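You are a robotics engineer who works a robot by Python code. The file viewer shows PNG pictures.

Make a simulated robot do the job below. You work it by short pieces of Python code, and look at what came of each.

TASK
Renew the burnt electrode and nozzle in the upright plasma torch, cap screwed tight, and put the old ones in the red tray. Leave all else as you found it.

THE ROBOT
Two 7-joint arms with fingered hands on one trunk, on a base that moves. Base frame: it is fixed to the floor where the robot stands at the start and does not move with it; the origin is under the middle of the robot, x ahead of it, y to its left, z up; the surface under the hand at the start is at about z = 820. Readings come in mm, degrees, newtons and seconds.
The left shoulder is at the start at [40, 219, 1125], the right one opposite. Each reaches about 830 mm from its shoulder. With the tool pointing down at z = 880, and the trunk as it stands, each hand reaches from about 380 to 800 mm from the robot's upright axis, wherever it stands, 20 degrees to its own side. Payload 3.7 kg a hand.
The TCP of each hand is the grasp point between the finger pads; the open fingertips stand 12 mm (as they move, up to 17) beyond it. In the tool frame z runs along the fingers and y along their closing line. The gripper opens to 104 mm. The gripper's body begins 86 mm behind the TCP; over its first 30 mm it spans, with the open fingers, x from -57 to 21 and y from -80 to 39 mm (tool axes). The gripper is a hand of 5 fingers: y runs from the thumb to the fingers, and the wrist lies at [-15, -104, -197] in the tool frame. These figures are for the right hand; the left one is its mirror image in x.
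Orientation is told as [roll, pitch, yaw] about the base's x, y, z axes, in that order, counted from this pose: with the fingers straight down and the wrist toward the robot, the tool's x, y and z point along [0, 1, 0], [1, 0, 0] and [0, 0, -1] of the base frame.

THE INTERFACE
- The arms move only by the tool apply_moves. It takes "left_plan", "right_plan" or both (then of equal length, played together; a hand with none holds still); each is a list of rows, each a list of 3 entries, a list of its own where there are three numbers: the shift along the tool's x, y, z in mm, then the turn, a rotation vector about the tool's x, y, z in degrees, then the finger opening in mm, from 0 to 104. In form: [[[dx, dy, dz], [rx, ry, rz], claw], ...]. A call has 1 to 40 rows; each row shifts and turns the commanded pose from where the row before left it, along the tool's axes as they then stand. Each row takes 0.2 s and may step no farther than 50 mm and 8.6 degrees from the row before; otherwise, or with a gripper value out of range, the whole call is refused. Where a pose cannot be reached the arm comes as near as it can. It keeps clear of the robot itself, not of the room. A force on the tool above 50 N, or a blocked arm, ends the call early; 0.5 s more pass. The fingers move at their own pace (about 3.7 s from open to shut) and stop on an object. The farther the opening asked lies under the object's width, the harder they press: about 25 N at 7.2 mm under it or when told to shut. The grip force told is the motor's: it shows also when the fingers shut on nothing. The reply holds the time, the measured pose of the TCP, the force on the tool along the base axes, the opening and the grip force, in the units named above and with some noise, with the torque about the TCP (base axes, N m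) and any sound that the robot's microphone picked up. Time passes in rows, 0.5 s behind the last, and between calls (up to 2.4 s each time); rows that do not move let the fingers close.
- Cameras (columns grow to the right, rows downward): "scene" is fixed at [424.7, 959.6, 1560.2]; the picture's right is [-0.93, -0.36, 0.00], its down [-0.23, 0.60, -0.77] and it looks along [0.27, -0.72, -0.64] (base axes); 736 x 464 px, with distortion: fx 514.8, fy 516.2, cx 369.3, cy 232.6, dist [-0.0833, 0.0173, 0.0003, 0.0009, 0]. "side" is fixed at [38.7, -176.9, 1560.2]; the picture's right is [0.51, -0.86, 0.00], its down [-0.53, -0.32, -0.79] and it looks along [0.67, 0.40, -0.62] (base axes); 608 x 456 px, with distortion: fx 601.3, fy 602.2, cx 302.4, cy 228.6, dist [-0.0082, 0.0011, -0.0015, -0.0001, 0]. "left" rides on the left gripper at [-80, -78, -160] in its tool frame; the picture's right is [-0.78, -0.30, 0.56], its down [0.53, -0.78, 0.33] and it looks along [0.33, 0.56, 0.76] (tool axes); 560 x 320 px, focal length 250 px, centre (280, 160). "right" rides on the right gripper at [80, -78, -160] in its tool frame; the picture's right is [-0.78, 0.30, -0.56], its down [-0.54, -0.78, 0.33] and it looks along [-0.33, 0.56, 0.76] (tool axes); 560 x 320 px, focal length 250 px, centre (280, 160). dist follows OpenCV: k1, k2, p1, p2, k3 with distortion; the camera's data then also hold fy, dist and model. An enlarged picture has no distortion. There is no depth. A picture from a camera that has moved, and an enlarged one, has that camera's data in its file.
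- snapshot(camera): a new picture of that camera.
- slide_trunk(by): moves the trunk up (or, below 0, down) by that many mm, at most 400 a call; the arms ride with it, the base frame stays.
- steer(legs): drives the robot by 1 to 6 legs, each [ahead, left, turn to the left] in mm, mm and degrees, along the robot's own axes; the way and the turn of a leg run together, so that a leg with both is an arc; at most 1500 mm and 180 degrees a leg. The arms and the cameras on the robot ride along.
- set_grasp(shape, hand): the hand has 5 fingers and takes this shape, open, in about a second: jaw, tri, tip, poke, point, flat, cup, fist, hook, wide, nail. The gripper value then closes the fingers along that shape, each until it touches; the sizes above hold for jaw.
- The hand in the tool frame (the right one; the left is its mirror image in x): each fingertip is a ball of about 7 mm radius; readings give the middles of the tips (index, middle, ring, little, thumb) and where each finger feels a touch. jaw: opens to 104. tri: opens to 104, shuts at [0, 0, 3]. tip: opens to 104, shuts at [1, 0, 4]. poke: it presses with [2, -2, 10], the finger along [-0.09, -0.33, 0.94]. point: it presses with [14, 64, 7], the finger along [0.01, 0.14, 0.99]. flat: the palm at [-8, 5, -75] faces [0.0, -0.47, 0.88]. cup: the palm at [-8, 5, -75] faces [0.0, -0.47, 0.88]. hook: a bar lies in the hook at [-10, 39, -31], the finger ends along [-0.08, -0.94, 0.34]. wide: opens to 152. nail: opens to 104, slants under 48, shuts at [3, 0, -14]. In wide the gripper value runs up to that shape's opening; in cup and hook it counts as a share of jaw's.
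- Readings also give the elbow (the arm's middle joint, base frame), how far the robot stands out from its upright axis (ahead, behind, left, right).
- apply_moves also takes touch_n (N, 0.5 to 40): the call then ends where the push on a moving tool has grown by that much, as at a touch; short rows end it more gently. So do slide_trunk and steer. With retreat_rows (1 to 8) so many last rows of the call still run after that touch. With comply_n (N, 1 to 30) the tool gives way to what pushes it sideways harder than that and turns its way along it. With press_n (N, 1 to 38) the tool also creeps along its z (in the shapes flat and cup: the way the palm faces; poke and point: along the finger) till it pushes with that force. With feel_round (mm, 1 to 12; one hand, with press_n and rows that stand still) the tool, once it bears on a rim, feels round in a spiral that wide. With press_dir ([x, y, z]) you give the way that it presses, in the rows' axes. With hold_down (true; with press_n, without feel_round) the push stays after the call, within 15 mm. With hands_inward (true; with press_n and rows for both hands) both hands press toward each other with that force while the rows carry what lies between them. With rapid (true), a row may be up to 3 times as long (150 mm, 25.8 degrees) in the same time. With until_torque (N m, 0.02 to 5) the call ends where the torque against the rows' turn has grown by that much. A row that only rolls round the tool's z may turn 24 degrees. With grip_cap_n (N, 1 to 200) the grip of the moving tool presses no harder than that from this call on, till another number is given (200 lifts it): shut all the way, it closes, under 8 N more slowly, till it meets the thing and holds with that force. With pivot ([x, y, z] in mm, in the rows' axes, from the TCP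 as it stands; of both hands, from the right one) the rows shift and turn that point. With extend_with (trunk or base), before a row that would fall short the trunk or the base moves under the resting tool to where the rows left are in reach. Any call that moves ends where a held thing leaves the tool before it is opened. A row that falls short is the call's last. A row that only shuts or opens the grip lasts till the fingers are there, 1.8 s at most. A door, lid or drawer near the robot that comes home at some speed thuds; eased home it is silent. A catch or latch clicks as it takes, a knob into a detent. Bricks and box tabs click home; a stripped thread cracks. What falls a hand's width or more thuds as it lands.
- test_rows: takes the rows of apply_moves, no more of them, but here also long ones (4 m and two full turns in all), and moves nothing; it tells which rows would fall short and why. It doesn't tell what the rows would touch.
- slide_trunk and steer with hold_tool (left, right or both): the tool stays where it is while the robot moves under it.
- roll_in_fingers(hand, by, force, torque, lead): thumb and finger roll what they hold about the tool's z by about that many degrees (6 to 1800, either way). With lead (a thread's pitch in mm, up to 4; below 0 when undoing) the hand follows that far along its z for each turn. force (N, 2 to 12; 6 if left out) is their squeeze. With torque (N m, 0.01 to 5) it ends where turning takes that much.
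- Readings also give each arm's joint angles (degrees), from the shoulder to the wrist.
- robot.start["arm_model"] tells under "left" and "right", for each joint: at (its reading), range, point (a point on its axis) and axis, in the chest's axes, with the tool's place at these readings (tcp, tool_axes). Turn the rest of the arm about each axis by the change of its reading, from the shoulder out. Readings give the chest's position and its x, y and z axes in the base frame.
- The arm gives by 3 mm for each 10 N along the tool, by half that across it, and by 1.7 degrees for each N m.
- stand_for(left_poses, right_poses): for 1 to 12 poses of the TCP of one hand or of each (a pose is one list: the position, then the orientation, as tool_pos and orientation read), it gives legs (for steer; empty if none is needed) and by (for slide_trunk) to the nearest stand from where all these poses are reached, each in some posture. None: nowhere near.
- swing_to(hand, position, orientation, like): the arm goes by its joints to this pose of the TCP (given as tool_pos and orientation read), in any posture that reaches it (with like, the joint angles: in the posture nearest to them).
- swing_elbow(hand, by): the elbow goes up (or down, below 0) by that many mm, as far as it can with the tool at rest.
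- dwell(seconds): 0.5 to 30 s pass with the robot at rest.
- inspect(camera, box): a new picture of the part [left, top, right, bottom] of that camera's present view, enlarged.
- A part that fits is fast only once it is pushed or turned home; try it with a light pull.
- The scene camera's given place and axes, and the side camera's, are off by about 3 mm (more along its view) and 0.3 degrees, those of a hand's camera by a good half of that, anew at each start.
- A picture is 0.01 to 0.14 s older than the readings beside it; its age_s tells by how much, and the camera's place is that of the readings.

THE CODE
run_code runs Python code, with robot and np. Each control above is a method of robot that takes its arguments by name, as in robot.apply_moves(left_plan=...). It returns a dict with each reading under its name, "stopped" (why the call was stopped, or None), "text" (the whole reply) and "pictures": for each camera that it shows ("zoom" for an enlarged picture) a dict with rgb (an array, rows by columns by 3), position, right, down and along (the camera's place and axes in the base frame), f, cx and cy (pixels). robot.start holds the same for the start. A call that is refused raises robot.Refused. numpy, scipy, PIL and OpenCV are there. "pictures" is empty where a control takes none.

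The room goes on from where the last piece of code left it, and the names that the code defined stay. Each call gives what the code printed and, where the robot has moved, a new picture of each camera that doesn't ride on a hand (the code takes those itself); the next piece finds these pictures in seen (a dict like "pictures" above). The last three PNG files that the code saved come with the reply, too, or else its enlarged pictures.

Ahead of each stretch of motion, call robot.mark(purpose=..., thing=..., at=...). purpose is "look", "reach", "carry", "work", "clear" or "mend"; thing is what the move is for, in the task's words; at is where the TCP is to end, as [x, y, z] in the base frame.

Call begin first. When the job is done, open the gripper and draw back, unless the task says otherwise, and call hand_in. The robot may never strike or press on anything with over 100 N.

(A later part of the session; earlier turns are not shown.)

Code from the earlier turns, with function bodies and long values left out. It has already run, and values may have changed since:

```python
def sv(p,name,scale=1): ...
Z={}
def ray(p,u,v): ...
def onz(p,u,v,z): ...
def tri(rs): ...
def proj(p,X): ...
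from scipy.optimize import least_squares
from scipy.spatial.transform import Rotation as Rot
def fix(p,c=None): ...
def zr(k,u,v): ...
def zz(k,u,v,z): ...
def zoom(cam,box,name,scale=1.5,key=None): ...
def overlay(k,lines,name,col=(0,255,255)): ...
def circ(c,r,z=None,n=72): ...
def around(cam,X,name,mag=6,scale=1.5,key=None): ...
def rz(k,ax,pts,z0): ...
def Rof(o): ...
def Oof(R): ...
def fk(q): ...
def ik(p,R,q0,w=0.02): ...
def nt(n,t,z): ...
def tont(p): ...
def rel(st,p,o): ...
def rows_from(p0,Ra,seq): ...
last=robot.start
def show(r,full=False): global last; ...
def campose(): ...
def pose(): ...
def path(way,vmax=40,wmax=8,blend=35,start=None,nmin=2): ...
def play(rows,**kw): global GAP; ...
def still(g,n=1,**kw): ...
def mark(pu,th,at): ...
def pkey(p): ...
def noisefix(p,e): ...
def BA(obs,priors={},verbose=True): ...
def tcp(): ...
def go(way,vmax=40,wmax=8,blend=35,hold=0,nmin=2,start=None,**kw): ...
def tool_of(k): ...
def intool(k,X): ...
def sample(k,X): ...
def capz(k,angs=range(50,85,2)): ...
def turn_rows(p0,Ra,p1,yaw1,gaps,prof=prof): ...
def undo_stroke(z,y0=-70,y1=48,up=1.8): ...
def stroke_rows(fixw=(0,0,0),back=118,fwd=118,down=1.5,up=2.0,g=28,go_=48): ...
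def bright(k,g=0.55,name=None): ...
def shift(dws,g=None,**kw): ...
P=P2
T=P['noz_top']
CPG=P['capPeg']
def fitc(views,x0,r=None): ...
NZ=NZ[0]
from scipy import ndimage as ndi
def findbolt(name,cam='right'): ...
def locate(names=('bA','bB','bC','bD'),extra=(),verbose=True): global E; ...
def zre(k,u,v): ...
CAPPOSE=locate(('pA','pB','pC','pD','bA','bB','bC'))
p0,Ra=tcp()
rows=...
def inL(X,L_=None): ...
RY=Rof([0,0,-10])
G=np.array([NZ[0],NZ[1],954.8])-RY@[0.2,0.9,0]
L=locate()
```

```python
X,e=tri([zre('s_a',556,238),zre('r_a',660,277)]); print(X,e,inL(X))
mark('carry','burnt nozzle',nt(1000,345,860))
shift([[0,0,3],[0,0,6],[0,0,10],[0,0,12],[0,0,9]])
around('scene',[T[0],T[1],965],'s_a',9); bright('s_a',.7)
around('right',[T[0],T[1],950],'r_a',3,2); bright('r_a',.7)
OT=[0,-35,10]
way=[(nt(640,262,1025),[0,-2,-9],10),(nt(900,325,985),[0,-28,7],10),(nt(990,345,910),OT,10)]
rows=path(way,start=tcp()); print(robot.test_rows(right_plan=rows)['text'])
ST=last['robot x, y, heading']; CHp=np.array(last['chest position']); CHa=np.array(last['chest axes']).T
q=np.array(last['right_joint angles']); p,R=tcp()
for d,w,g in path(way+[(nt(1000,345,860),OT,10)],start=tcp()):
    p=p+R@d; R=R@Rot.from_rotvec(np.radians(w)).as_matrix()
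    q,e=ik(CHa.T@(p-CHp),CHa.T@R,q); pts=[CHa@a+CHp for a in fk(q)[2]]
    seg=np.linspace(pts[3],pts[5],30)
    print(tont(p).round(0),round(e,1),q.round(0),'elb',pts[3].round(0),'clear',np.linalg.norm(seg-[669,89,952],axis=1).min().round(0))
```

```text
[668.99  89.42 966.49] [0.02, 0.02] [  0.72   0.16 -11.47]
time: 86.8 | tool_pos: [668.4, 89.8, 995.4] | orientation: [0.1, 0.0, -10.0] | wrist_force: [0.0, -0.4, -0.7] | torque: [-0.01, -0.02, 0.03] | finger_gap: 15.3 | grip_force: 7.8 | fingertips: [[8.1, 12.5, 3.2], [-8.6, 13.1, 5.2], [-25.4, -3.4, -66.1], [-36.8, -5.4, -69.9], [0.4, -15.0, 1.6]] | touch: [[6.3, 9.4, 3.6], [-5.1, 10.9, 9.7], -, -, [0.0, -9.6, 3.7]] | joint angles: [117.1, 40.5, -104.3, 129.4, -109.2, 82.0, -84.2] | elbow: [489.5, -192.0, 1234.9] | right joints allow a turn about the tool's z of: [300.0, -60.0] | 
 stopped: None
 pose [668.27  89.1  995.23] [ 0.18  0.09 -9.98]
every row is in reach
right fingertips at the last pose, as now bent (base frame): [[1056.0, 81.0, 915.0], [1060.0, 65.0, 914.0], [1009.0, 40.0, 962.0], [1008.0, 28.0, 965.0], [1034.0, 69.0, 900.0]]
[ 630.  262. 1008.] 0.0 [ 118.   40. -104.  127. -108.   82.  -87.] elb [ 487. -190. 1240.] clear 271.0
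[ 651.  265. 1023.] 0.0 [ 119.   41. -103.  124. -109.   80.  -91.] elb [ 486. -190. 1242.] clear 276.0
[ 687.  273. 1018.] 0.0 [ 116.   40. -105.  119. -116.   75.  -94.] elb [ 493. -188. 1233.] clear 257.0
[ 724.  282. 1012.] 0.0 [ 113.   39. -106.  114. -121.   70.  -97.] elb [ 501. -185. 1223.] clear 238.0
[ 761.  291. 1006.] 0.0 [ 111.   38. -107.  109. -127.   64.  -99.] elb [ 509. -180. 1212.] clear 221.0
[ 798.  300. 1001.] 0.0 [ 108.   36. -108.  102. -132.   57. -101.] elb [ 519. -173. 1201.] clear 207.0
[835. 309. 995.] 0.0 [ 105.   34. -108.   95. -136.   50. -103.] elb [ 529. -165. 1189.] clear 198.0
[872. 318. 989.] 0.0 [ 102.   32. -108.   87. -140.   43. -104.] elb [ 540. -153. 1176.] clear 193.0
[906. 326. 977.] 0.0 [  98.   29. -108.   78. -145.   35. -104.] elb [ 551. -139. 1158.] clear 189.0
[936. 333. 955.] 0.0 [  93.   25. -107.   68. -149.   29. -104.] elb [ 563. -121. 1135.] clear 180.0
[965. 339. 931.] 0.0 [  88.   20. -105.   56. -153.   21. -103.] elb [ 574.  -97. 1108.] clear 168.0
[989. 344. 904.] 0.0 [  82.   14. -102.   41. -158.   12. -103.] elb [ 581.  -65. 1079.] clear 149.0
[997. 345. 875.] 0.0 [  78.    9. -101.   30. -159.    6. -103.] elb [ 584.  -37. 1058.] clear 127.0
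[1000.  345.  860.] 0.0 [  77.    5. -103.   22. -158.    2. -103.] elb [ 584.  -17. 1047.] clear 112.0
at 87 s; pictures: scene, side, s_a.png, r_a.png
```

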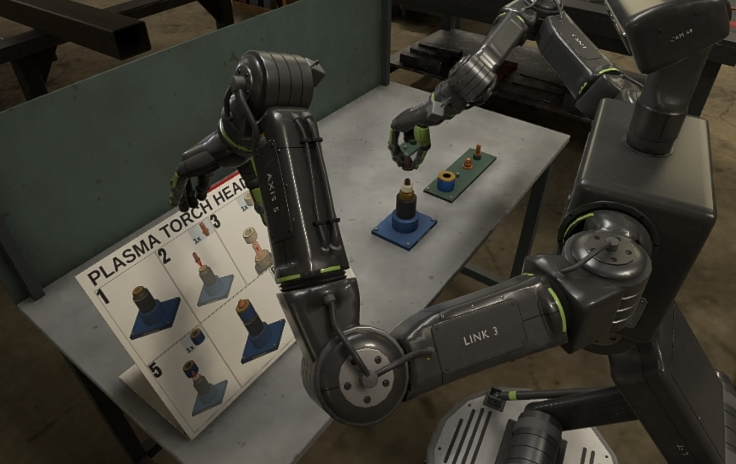

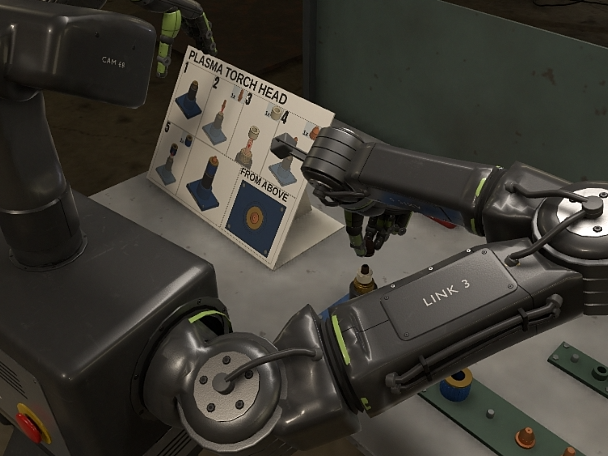

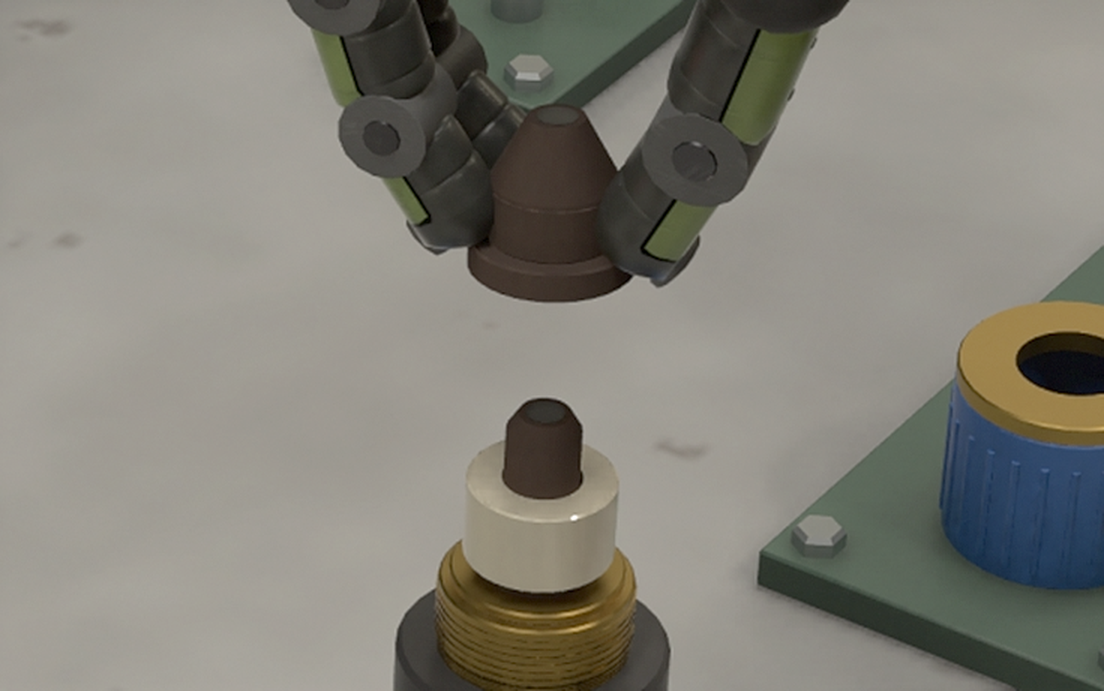

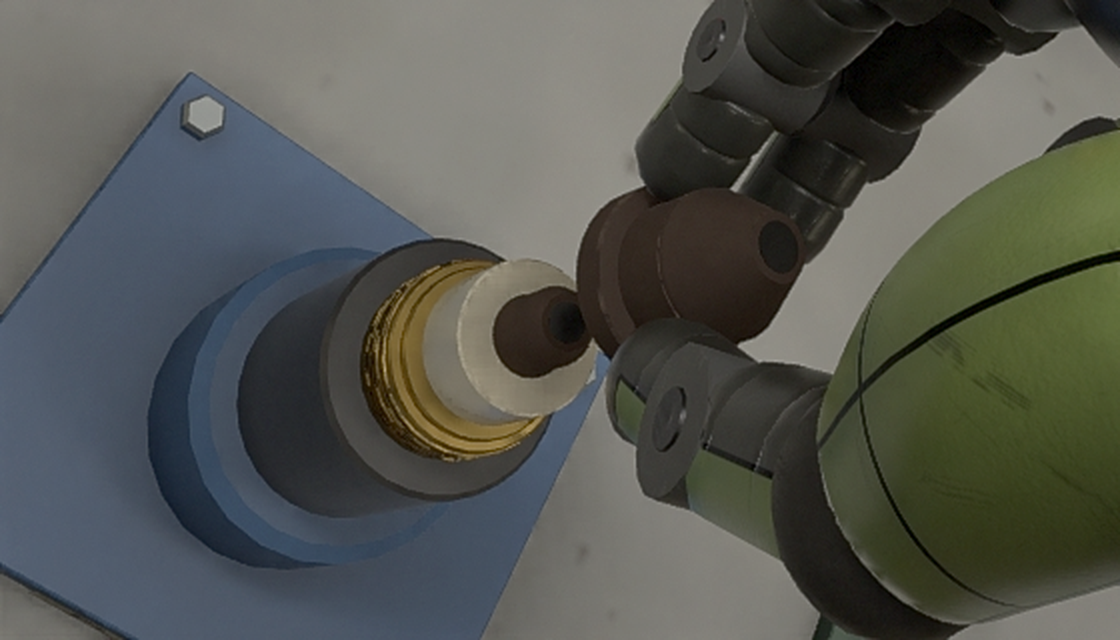

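```python
L=locate(); X,e=tri([zre('s_a',558,115),zre('r_a',777,246)]); print('noz',X,e,inL(X))
X,e=tri([zre('s_a',545,413),zre('r_a',567,323)]); print('el',X,e)
way=[(nt(650,265,1012),[0,-3,-8],10),(nt(900,325,975),[0,-28,7],10),(nt(993,345,895),OT,10)]
go(way,start=L)
around('right',nt(1000,350,840),'r_a',2,2); bright('r_a',.7)
around('side',nt(1000,350,860),'d_a',4); bright('d_a',.7)
```

```text
located [669.22  89.39 994.79] [ 0.15  0.01 -9.99] vs mean [668.34  89.45 995.31] [('_b_bA', np.float64(40.0)), ('_b_bB', np.float64(40.0)), ('_b_bD', np.float64(39.8))] 3.6
noz [ 669.85   89.08 1006.1 ] [0.04, 0.04] [ -0.17   0.68 -11.31]
el [668.92  89.52 952.52] [0.04, 0.04]
time: 89.9 | tool_pos: [1047.6, 72.8, 896.0] | orientation: [-0.2, -34.8, 10.0] | wrist_force: [-0.6, 0.7, 0.5] | torque: [0.01, 0.03, -0.02] | finger_gap: 12.4 | grip_force: 8.1 | fingertips: [[8.7, 13.2, 3.8], [-8.6, 13.1, 5.2], [-25.4, -3.4, -66.1], [-36.8, -5.4, -69.9], [0.4, -15.2, 3.5]] | touch: [[6.3, 9.3, 3.2], [-4.6, 9.8, 11.0], -, -, [-0.4, -9.8, 4.6]] | joint angles: [81.6, 14.1, -102.3, 41.3, -161.1, 12.1, -100.1] | elbow: [585.5, -65.6, 1072.9] | right joints allow a turn about the tool's z of: [60.0, -30.0] | 
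 stopped: None
 pose [1047.54   73.1   896.26] [ -0.37 -34.79  10.15]
at 90 s; pictures: scene, side, r_a.png, d_a.png
```

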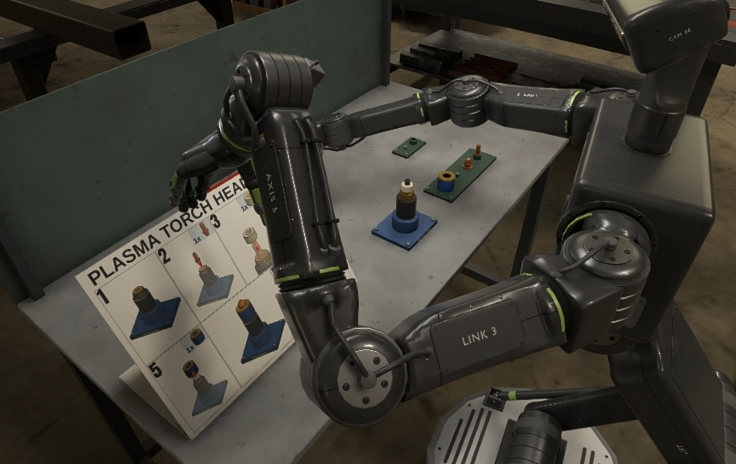

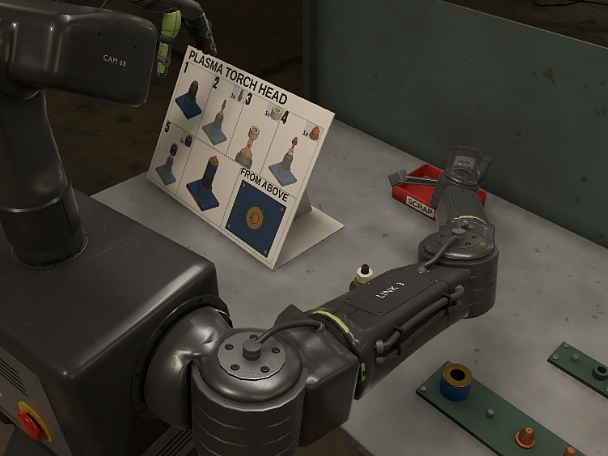

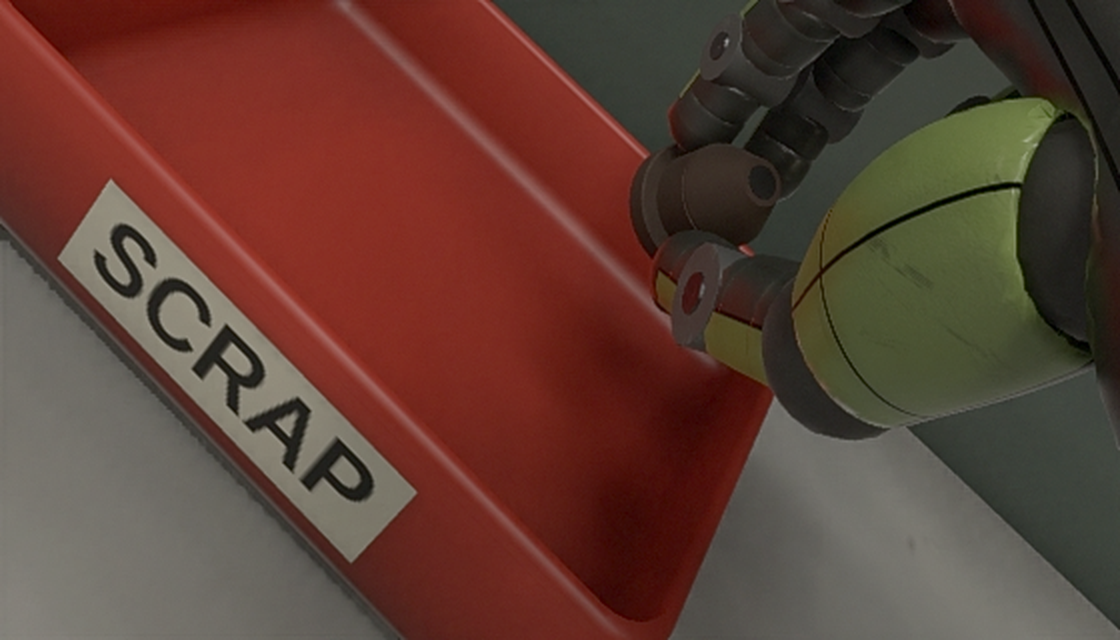

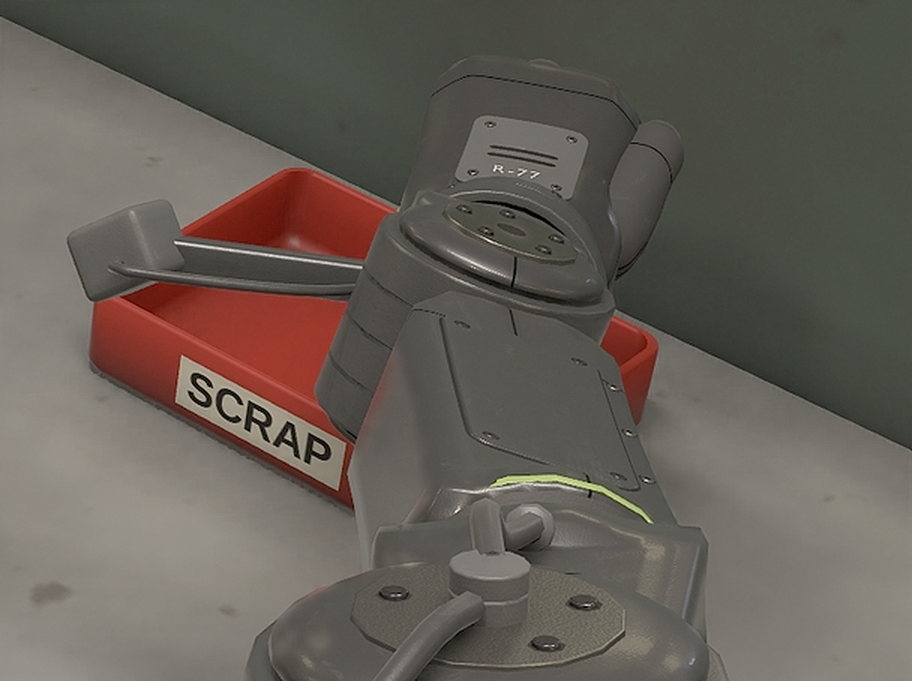

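```python
rows=path([(nt(999,346,861),OT,10)],vmax=12,start=tcp()); t=robot.test_rows(right_plan=rows)['text']; print(t)
if t.startswith('every'):
    play(rows,touch_n=3)
    if not last['stopped']:
        mark('clear','burnt nozzle',nt(999,346,861))
        still(34)
around('right',nt(1000,370,840),'r_a',2,2); bright('r_a',.7)
```

```text
every row is in reach
right fingertips at the last pose, as now bent (base frame): [[1065.0, 81.0, 865.0], [1069.0, 63.0, 864.0], [1018.0, 38.0, 912.0], [1017.0, 26.0, 915.0], [1044.0, 68.0, 849.0]]
time: 92.4 | tool_pos: [1053.3, 68.5, 860.7] | orientation: [-0.4, -35.2, 10.0] | wrist_force: [-0.5, 1.0, 0.3] | torque: [-0.03, -0.03, 0.02] | finger_gap: 13.7 | grip_force: 7.7 | fingertips: [[8.7, 13.2, 3.8], [-9.3, 13.2, 4.2], [-25.4, -3.4, -66.1], [-36.8, -5.4, -69.9], [-0.8, -16.4, 2.7]] | touch: [[5.7, 8.5, 4.3], [-5.6, 9.9, 11.4], -, -, [0.3, -11.4, 4.2]] | joint angles: [75.0, 9.2, -93.2, 29.4, -163.6, 6.2, -107.3] | elbow: [580.7, -34.2, 1040.2] | right joints allow a turn about the tool's z of: [0.0, 0.0] | 
 stopped: None
 pose [1053.77   69.71  860.96] [ -0.22 -35.26  10.03]
time: 93.9 | tool_pos: [1053.2, 68.6, 860.7] | orientation: [-0.3, -35.2, 10.0] | wrist_force: [0.0, -0.9, -0.2] | mean force: [0.03, -0.13, -0.21] | torque: [-0.03, -0.02, 0.01] | finger_gap: 34.5 | grip_force: 0.1 | fingertips: [[8.7, 24.1, 3.1], [-9.3, 25.4, 4.0], [-25.7, -7.4, -56.6], [-35.8, -8.3, -62.2], [0.0, -25.0, 2.8]] | joint angles: [75.0, 9.2, -93.2, 29.4, -163.6, 6.1, -107.3] | elbow: [580.7, -34.2, 1040.2] | right joints allow a turn about the tool's z of: [0.0, -10.0] | 
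 stopped: None
 pose [1053.67   69.79  861.  ] [ -0.17 -35.26  10.01]
at 94 s; pictures: scene, side, r_a.png
```

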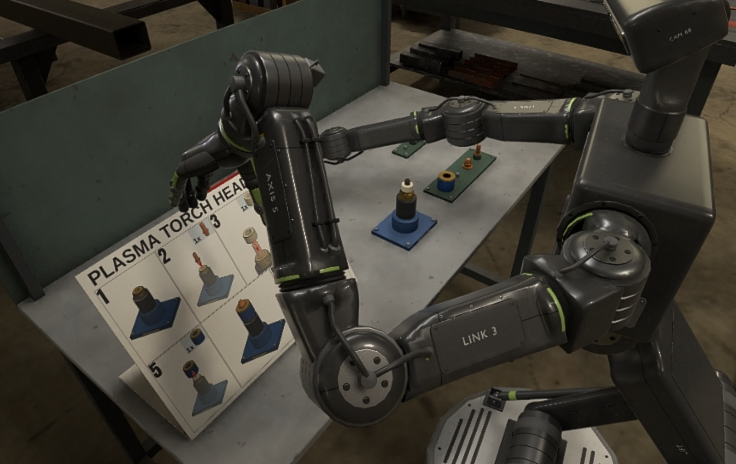

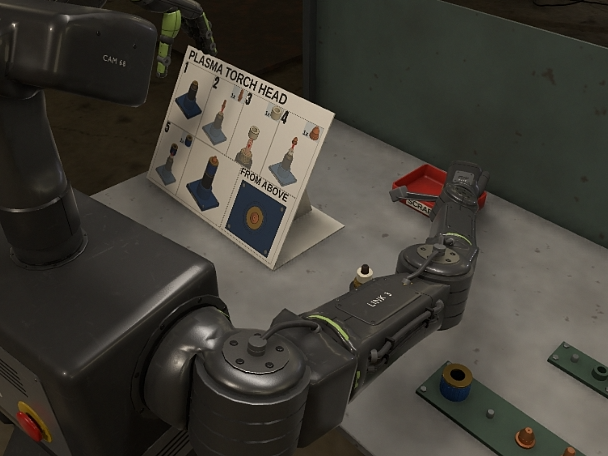

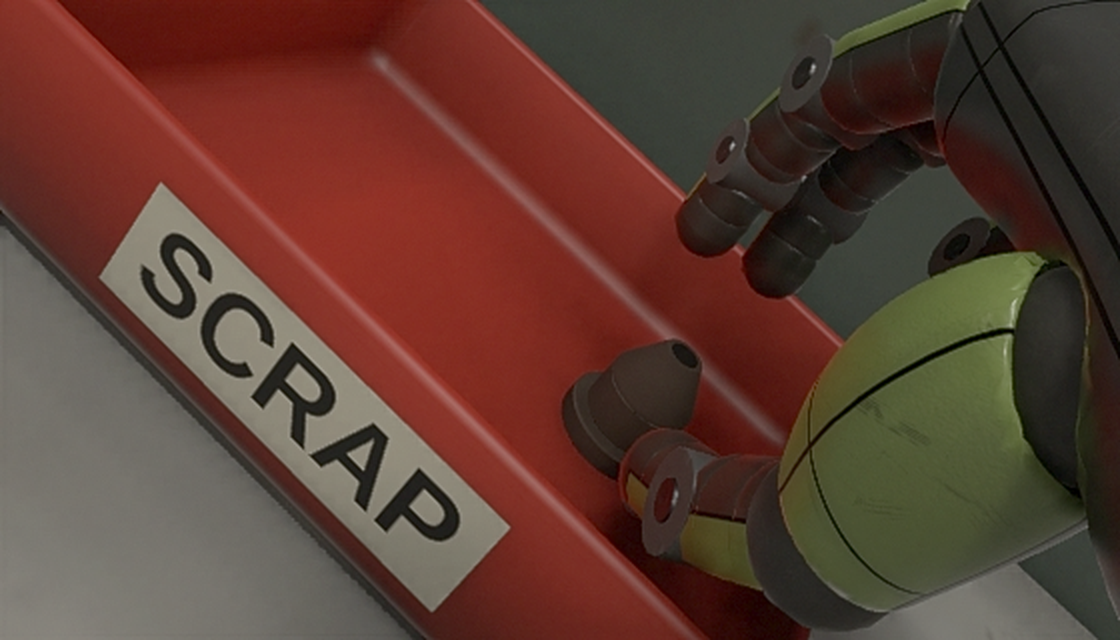

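```python
way=[(nt(990,343,915),OT,34),(nt(890,322,985),[0,-27,6],34),([T[0]+5,T[1],1008],[0,0,-10],32),([T[0],T[1],962],[0,0,-10],32)]
rows=path(way,start=tcp()); t=robot.test_rows(right_plan=rows)['text']; print(t)
if t.startswith('every'):
    mark('reach','swirl ring',[T[0],T[1],938])
    play(rows)
    L=locate()
    around('right',[T[0],T[1],940],'r_a',5,2); bright('r_a',.7)
    around('scene',[T[0],T[1],945],'s_a',12); bright('s_a',.7)
```

```text
every row is in reach
right fingertips at the last pose, as now bent (base frame): [[695.0, 93.0, 958.0], [693.0, 75.0, 958.0], [659.0, 65.0, 1018.0], [656.0, 54.0, 1024.0], [645.0, 93.0, 959.0]]
time: 97.2 | tool_pos: [668.0, 88.6, 962.2] | orientation: [0.4, 0.1, -10.0] | wrist_force: [0.9, 0.1, 0.1] | torque: [0.02, 0.0, 0.0] | finger_gap: 32.1 | grip_force: 0.1 | fingertips: [[7.9, 23.5, 4.2], [-8.8, 24.4, 4.5], [-25.2, -6.7, -55.0], [-37.0, -8.1, -61.0], [0.7, -24.1, 2.8]] | joint angles: [104.1, 41.7, -97.8, 130.8, -118.1, 87.0, -84.2] | elbow: [506.1, -195.4, 1184.8] | right joints allow a turn about the tool's z of: [290.0, -60.0] | 
 stopped: None
 pose [667.79  90.12 962.26] [ 0.38 -0.06 -9.86]
located [668.75  89.01 962.12] [ 0.39 -0.01 -9.94] vs mean [667.89  89.36 962.23] [('_b_bA', np.float64(39.6)), ('_b_bB', np.float64(39.9)), ('_b_bD', np.float64(39.9))] 2.3
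at 97 s; pictures: scene, side, r_a.png, s_a.png
```

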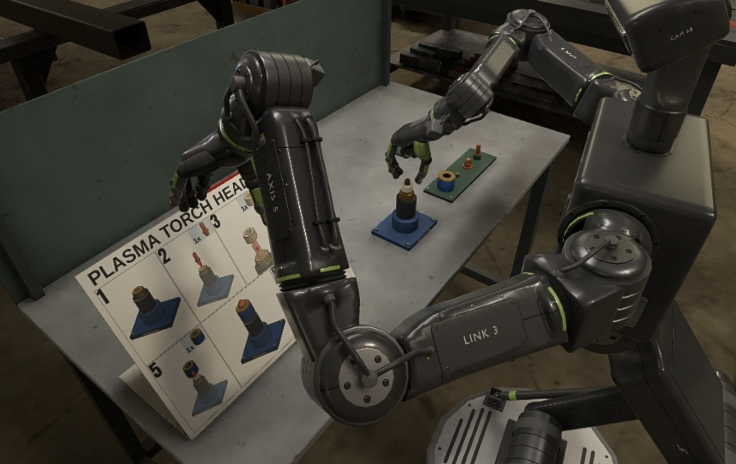

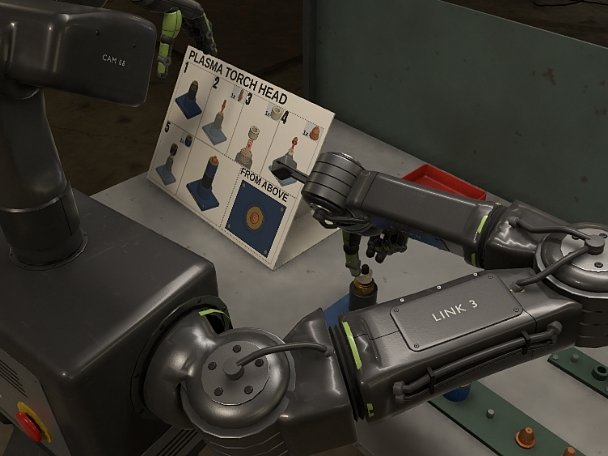

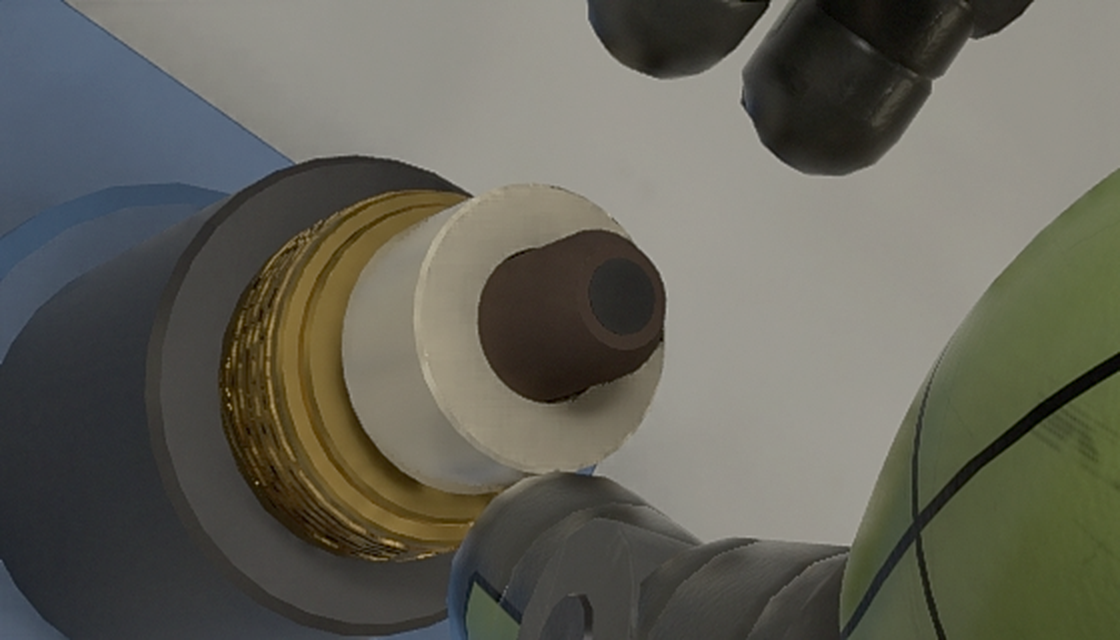

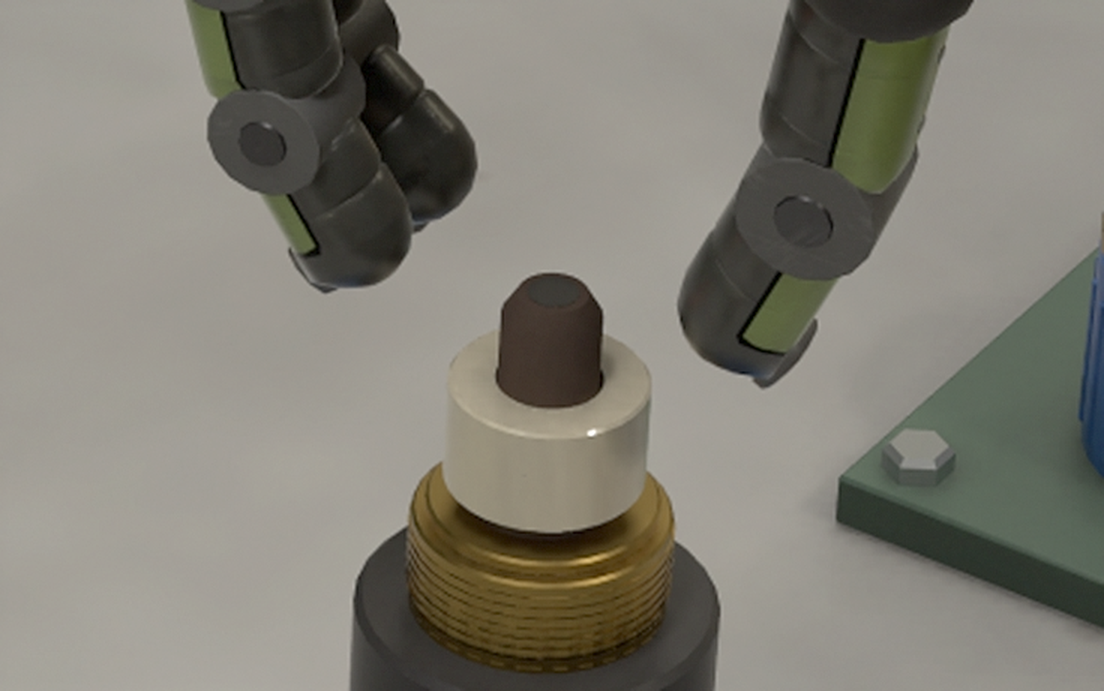

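```python
def zze(k,u,v,z):
    o,d=zre(k,u,v); return o+d*(z-o[2])/d[2]
def fitc(views,x0,r=None):
    def f(x): return [np.linalg.norm(zze(k,u,v,x[2])[:2]-x[:2])-(r or x[3]) for k,pts in views for u,v in pts]
    s=least_squares(f,x0); return s.x,np.abs(s.fun).max().round(2)
EL,e=tri([zre('s_a',551,291),zre('r_a',622,297)]); print('el',EL,e)
RG,e=fitc([('s_a',[(448,380),(651,384),(500,430),(550,438),(610,427),(470,346),(630,350)]),('r_a',[(527,183),(416,320),(440,405),(550,473),(630,433),(662,365),(470,197),(590,202)])],[669,89,940,12]);print('ring',RG,e)
print('bore',fitc([('s_a',[(496,378),(604,381),(550,407),(520,401),(585,400)]),('r_a',[(478,320),(495,375),(547,403),(580,394),(530,249),(495,269)])],[669,89,940,6]))
print('body',fitc([('s_a',[(354,600),(720,612)]),('r_a',[(350,156),(146,390),(210,565),(370,635),(225,202),(450,183)])],[669,89,907,22]))
G=np.array([RG[0],RG[1],938.0])-RY@[0.2,0.4,0]
go([(G,[0,0,-10],30)],vmax=10,start=L)
still(14,1,grip_cap_n=7)
L=locate()
around('right',[T[0],T[1],940],'r_a',5,2); bright('r_a',.7)
around('scene',[T[0],T[1],945],'s_a',12); bright('s_a',.7)
```

```text
el [668.96  89.6  952.75] [0.18, 0.18]
ring [668.71  89.75 940.31  11.83] 0.35
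bore (array([668.57,  89.83, 941.05,   6.36]), np.float64(0.13))
body (array([668.67,  89.4 , 907.44,  21.89]), np.float64(0.16))
time: 99.3 | tool_pos: [668.8, 88.8, 938.0] | orientation: [-0.1, 0.3, -9.9] | wrist_force: [0.1, 0.0, 0.5] | torque: [0.02, -0.05, -0.01] | finger_gap: 30.9 | grip_force: 0.1 | fingertips: [[7.8, 22.6, 3.4], [-9.2, 21.6, 4.8], [-25.2, -6.7, -55.0], [-37.0, -8.1, -61.0], [0.0, -22.9, 2.7]] | joint angles: [101.2, 41.1, -100.0, 130.8, -122.1, 86.3, -82.9] | elbow: [512.5, -194.2, 1170.5] | right joints allow a turn about the tool's z of: [290.0, -60.0] | 
 stopped: None
 pose [669.87  88.92 938.8 ] [ 0.    0.14 -9.9 ]
time: 100.6 | tool_pos: [668.8, 88.7, 938.0] | orientation: [-0.1, 0.3, -9.9] | wrist_force: [-0.3, 0.0, 0.7] | mean force: [-0.14, 0.0, -0.07] | torque: [0.0, -0.01, 0.01] | finger_gap: 17.3 | grip_force: 6.8 | fingertips: [[7.0, 16.2, 3.7], [-8.4, 15.3, 4.1], [-25.4, -7.1, -60.5], [-35.6, -8.0, -66.1], [0.3, -16.5, 2.1]] | touch: [[5.6, 11.1, 3.5], [-5.9, 9.7, 4.5], -, -, [1.4, -10.6, 2.9]] | joint angles: [101.2, 41.1, -100.0, 130.8, -122.1, 86.3, -82.8] | elbow: [512.5, -194.2, 1170.5] | right joints allow a turn about the tool's z of: [290.0, -60.0] | 
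 stopped: None
 pose [669.86  88.8  938.81] [ 0.01  0.13 -9.93]
located [669.36  88.87 937.71] [-0.04  0.22 -9.91] vs mean [669.33  88.75 938.41] [('_b_bA', np.float64(40.1)), ('_b_bB', np.float64(39.6)), ('_b_bD', np.float64(40.5))] 1.9
at 101 s; pictures: scene, side, r_a.png, s_a.png
```

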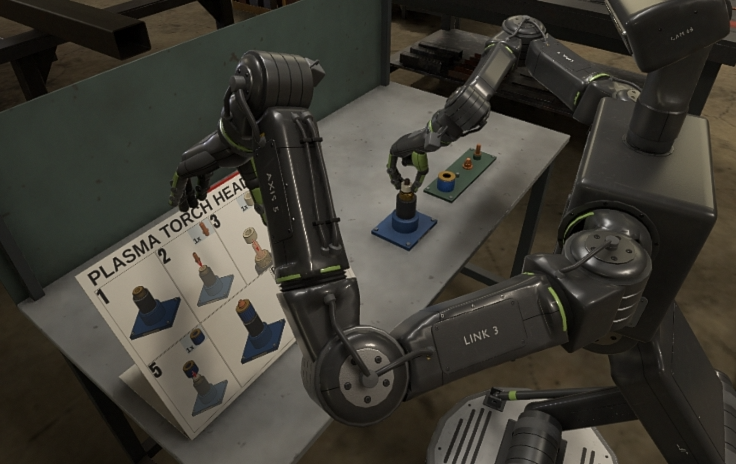

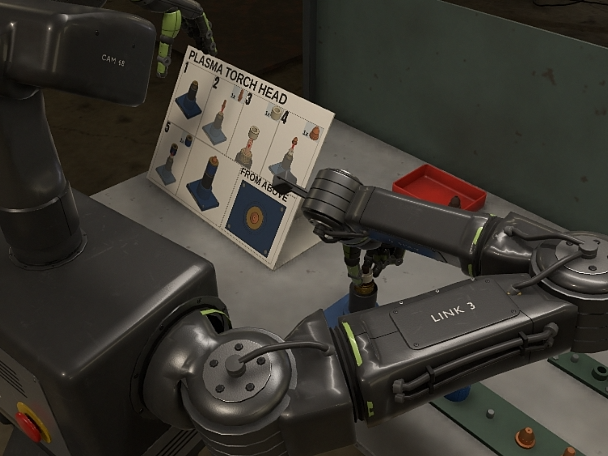

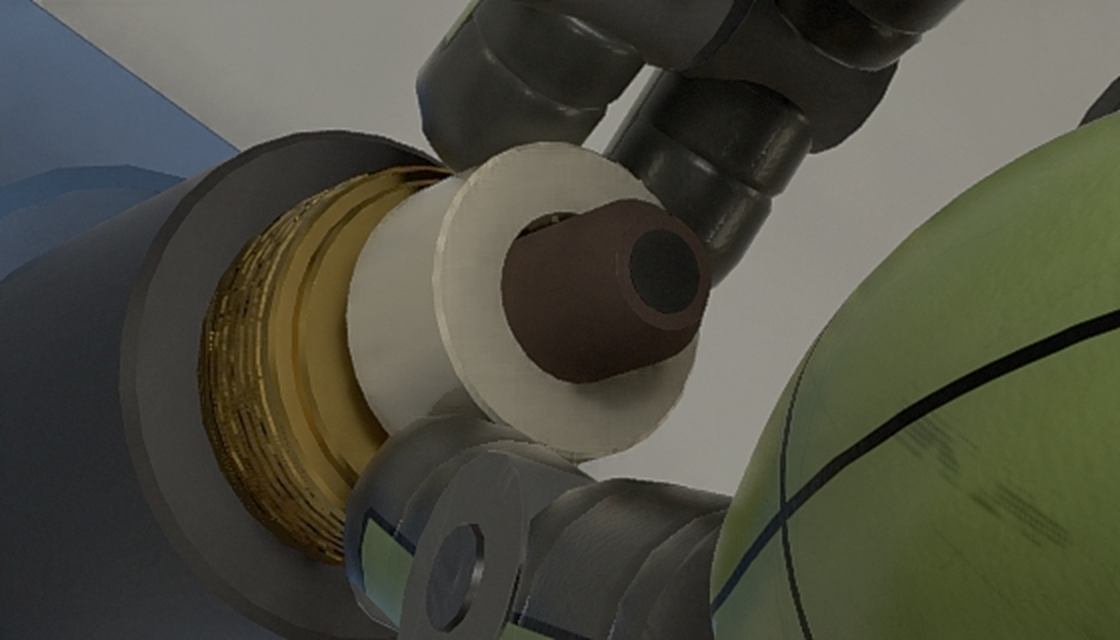

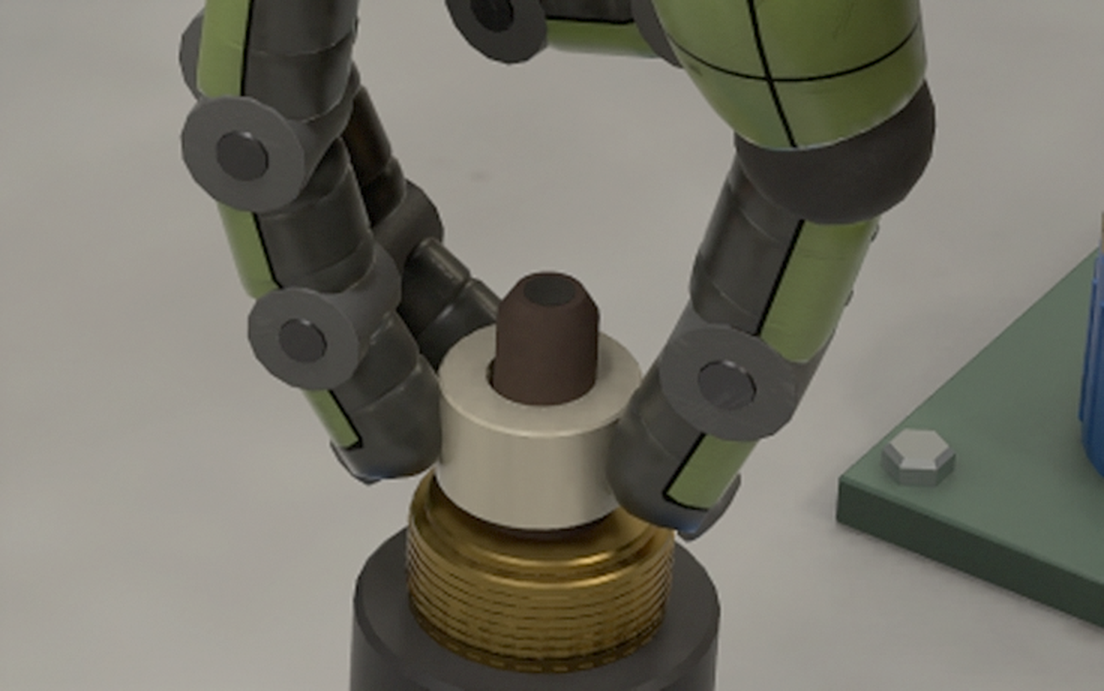

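```python
AX=np.array([668.8,89.3])
RG,e=fitc([('s_a',[(439,378),(641,378),(490,427),(540,436),(600,425),(462,342),(622,345)]),('r_a',[(553,142),(434,280),(460,380),(580,459),(660,420),(696,350),(490,158),(620,167)])],[669,89,940,12]);print('ring',RG,e,inL(RG[:3]))
d=np.clip(AX-RG[:2],-1.3,1.3); print(d)
RPG=P['ringPeg']
mark('carry','swirl ring',[RPG[0],RPG[1],839])
shift([[d[0],d[1],0.7],[0,0,2],[0,0,4],[0,0,6],[0,0,8],[0,0,9],[0,0,9],[0,0,6]])
L=locate()
around('right',[T[0],T[1],965],'r_a',4,2); bright('r_a',.7)
around('scene',[T[0],T[1],955],'s_a',10); bright('s_a',.7)
```

```text
ring [669.79  89.51 940.31  11.9 ] 0.3 [ 0.71  0.31 -2.6 ]
[-0.99 -0.21]
time: 102.9 | tool_pos: [669.6, 89.4, 982.7] | orientation: [-0.1, 0.3, -10.0] | wrist_force: [0.6, -0.7, 0.5] | torque: [0.02, -0.04, 0.0] | finger_gap: 17.3 | grip_force: 7.0 | fingertips: [[7.0, 16.2, 3.7], [-8.4, 15.3, 4.1], [-25.2, -4.5, -65.1], [-37.1, -5.8, -72.1], [0.3, -16.5, 2.1]] | touch: [[4.8, 11.5, 4.3], [-5.9, 10.4, 3.6], -, -, [0.8, -11.2, 3.2]] | joint angles: [106.1, 41.3, -95.4, 129.6, -114.2, 88.6, -86.2] | elbow: [506.3, -193.4, 1191.2] | right joints allow a turn about the tool's z of: [290.0, -60.0] | 
 stopped: None
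 pose [669.05  89.61 983.04] [-0.1   0.15 -9.94]
located [669.94  89.8  982.01] [-0.08  0.21 -9.96] vs mean [669.33  89.5  982.87] [('_b_bA', np.float64(40.2)), ('_b_bB', np.float64(40.4)), ('_b_bD', np.float64(40.0))] 4.4
at 103 s; pictures: scene, side, r_a.png, s_a.png
```

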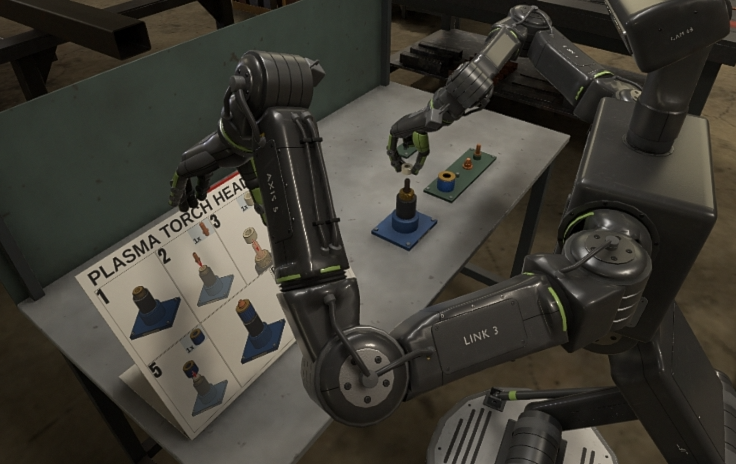

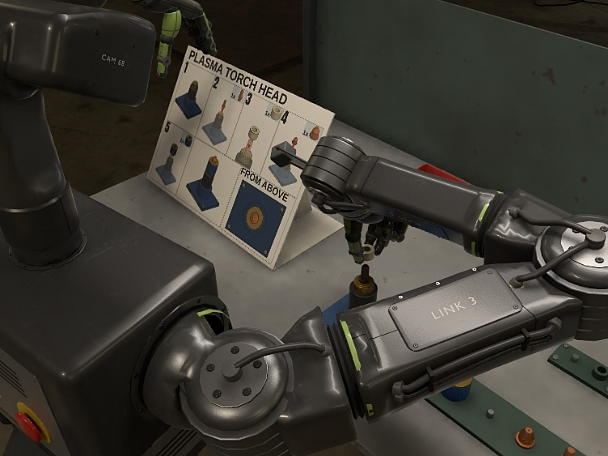

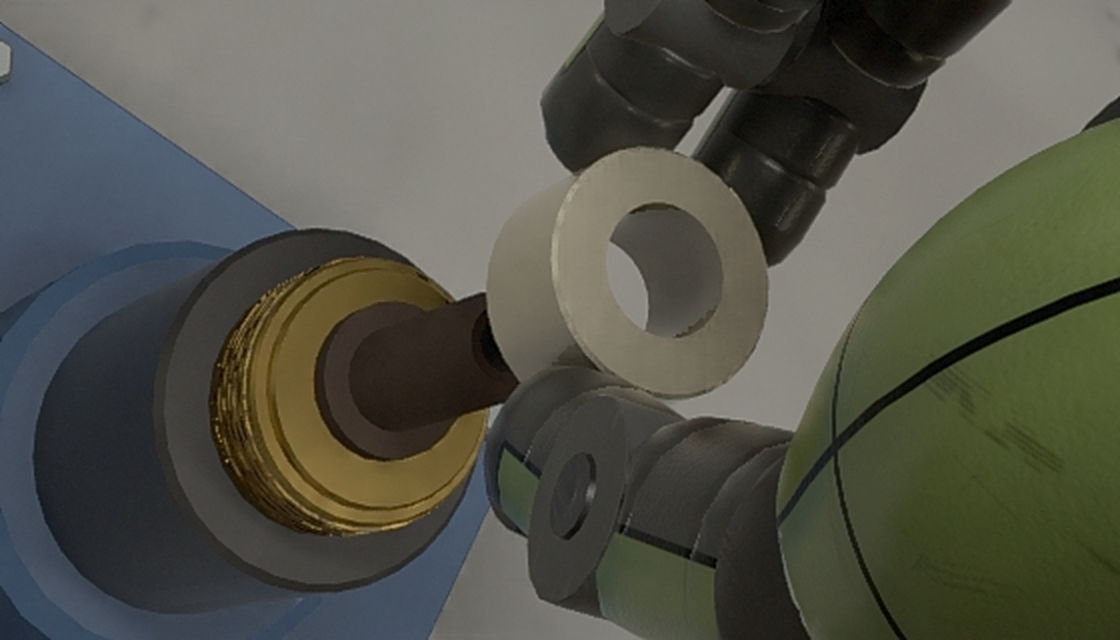

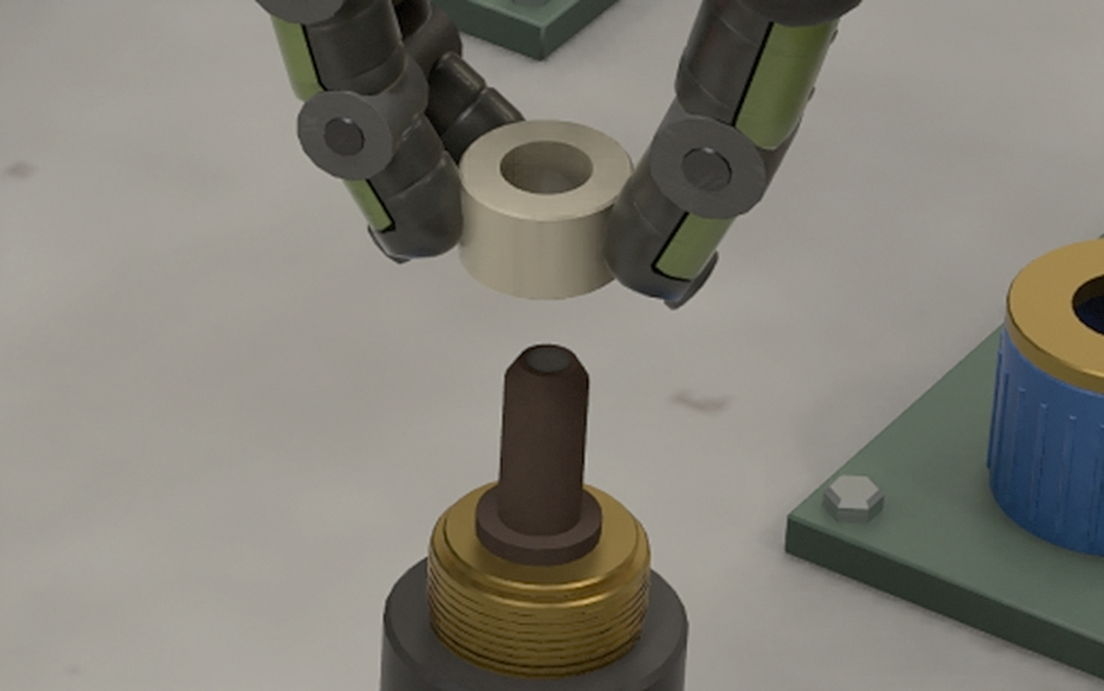

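```python
X,e=tri([zre('s_a',546,167),zre('r_a',665,270)]); print('ring',X,e,inL(X)); RGT=inL(X)
G=np.array([RPG[0],RPG[1],852.0])-RY@[RGT[0],RGT[1],0]
way=[([675,40,992],[0,0,-10],14),([660,-50,975],[0,0,-10],14),([G[0],G[1],915],[0,0,-10],14),(G,[0,0,-10],14)]
rows=path(way,start=L,vmax=34); t=robot.test_rows(right_plan=rows)['text']; print(t)
if t.startswith('every'):
    play(rows)
    PL=('pA','pB','pC','pD','bB','bC')
    L=locate(PL)
    around('right',[RPG[0],RPG[1],843],'r_a',5,2); bright('r_a',.7)
    around('scene',[RPG[0],RPG[1],845],'s_a',12); bright('s_a',.7)
    around('side',[RPG[0],RPG[1],845],'d_a',9); bright('d_a',.7)
```

```text
ring [670.68  90.44 984.78] [0.06, 0.06] [ 0.75  0.61 -2.77]
every row is in reach
right fingertips at the last pose, as now bent (base frame): [[620.0, -144.0, 849.0], [616.0, -161.0, 849.0], [594.0, -173.0, 919.0], [590.0, -185.0, 924.0], [586.0, -147.0, 850.0]]
time: 105.8 | tool_pos: [602.4, -151.4, 852.9] | orientation: [-0.1, 0.3, -9.9] | wrist_force: [0.0, 0.5, 0.6] | torque: [-0.04, 0.02, 0.0] | finger_gap: 17.3 | grip_force: 7.0 | fingertips: [[7.0, 16.2, 3.7], [-9.1, 14.4, 4.8], [-25.2, -4.5, -65.1], [-37.1, -5.8, -72.1], [0.1, -16.0, 3.1]] | touch: [[6.2, 11.9, 4.0], [-6.5, 10.6, 4.6], -, -, [1.1, -11.5, 3.0]] | joint angles: [90.5, 93.1, -107.8, 132.3, -133.7, 54.2, -121.1] | elbow: [253.4, -294.6, 1117.9] | right joints allow a turn about the tool's z of: [320.0, -20.0] | 
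 stopped: None
 pose [ 603.2  -150.56  853.96] [-0.11  0.22 -9.91]
located [ 602.62 -151.22  852.77] [-0.13  0.27 -9.9 ] vs mean [ 602.8  -150.98  853.43] [('_b_pA', np.float64(35.5)), ('_b_pB', np.float64(40.1)), ('_b_bC', np.float64(41.4))] 2.3
at 106 s; pictures: scene, side, r_a.png, s_a.png, d_a.png
```

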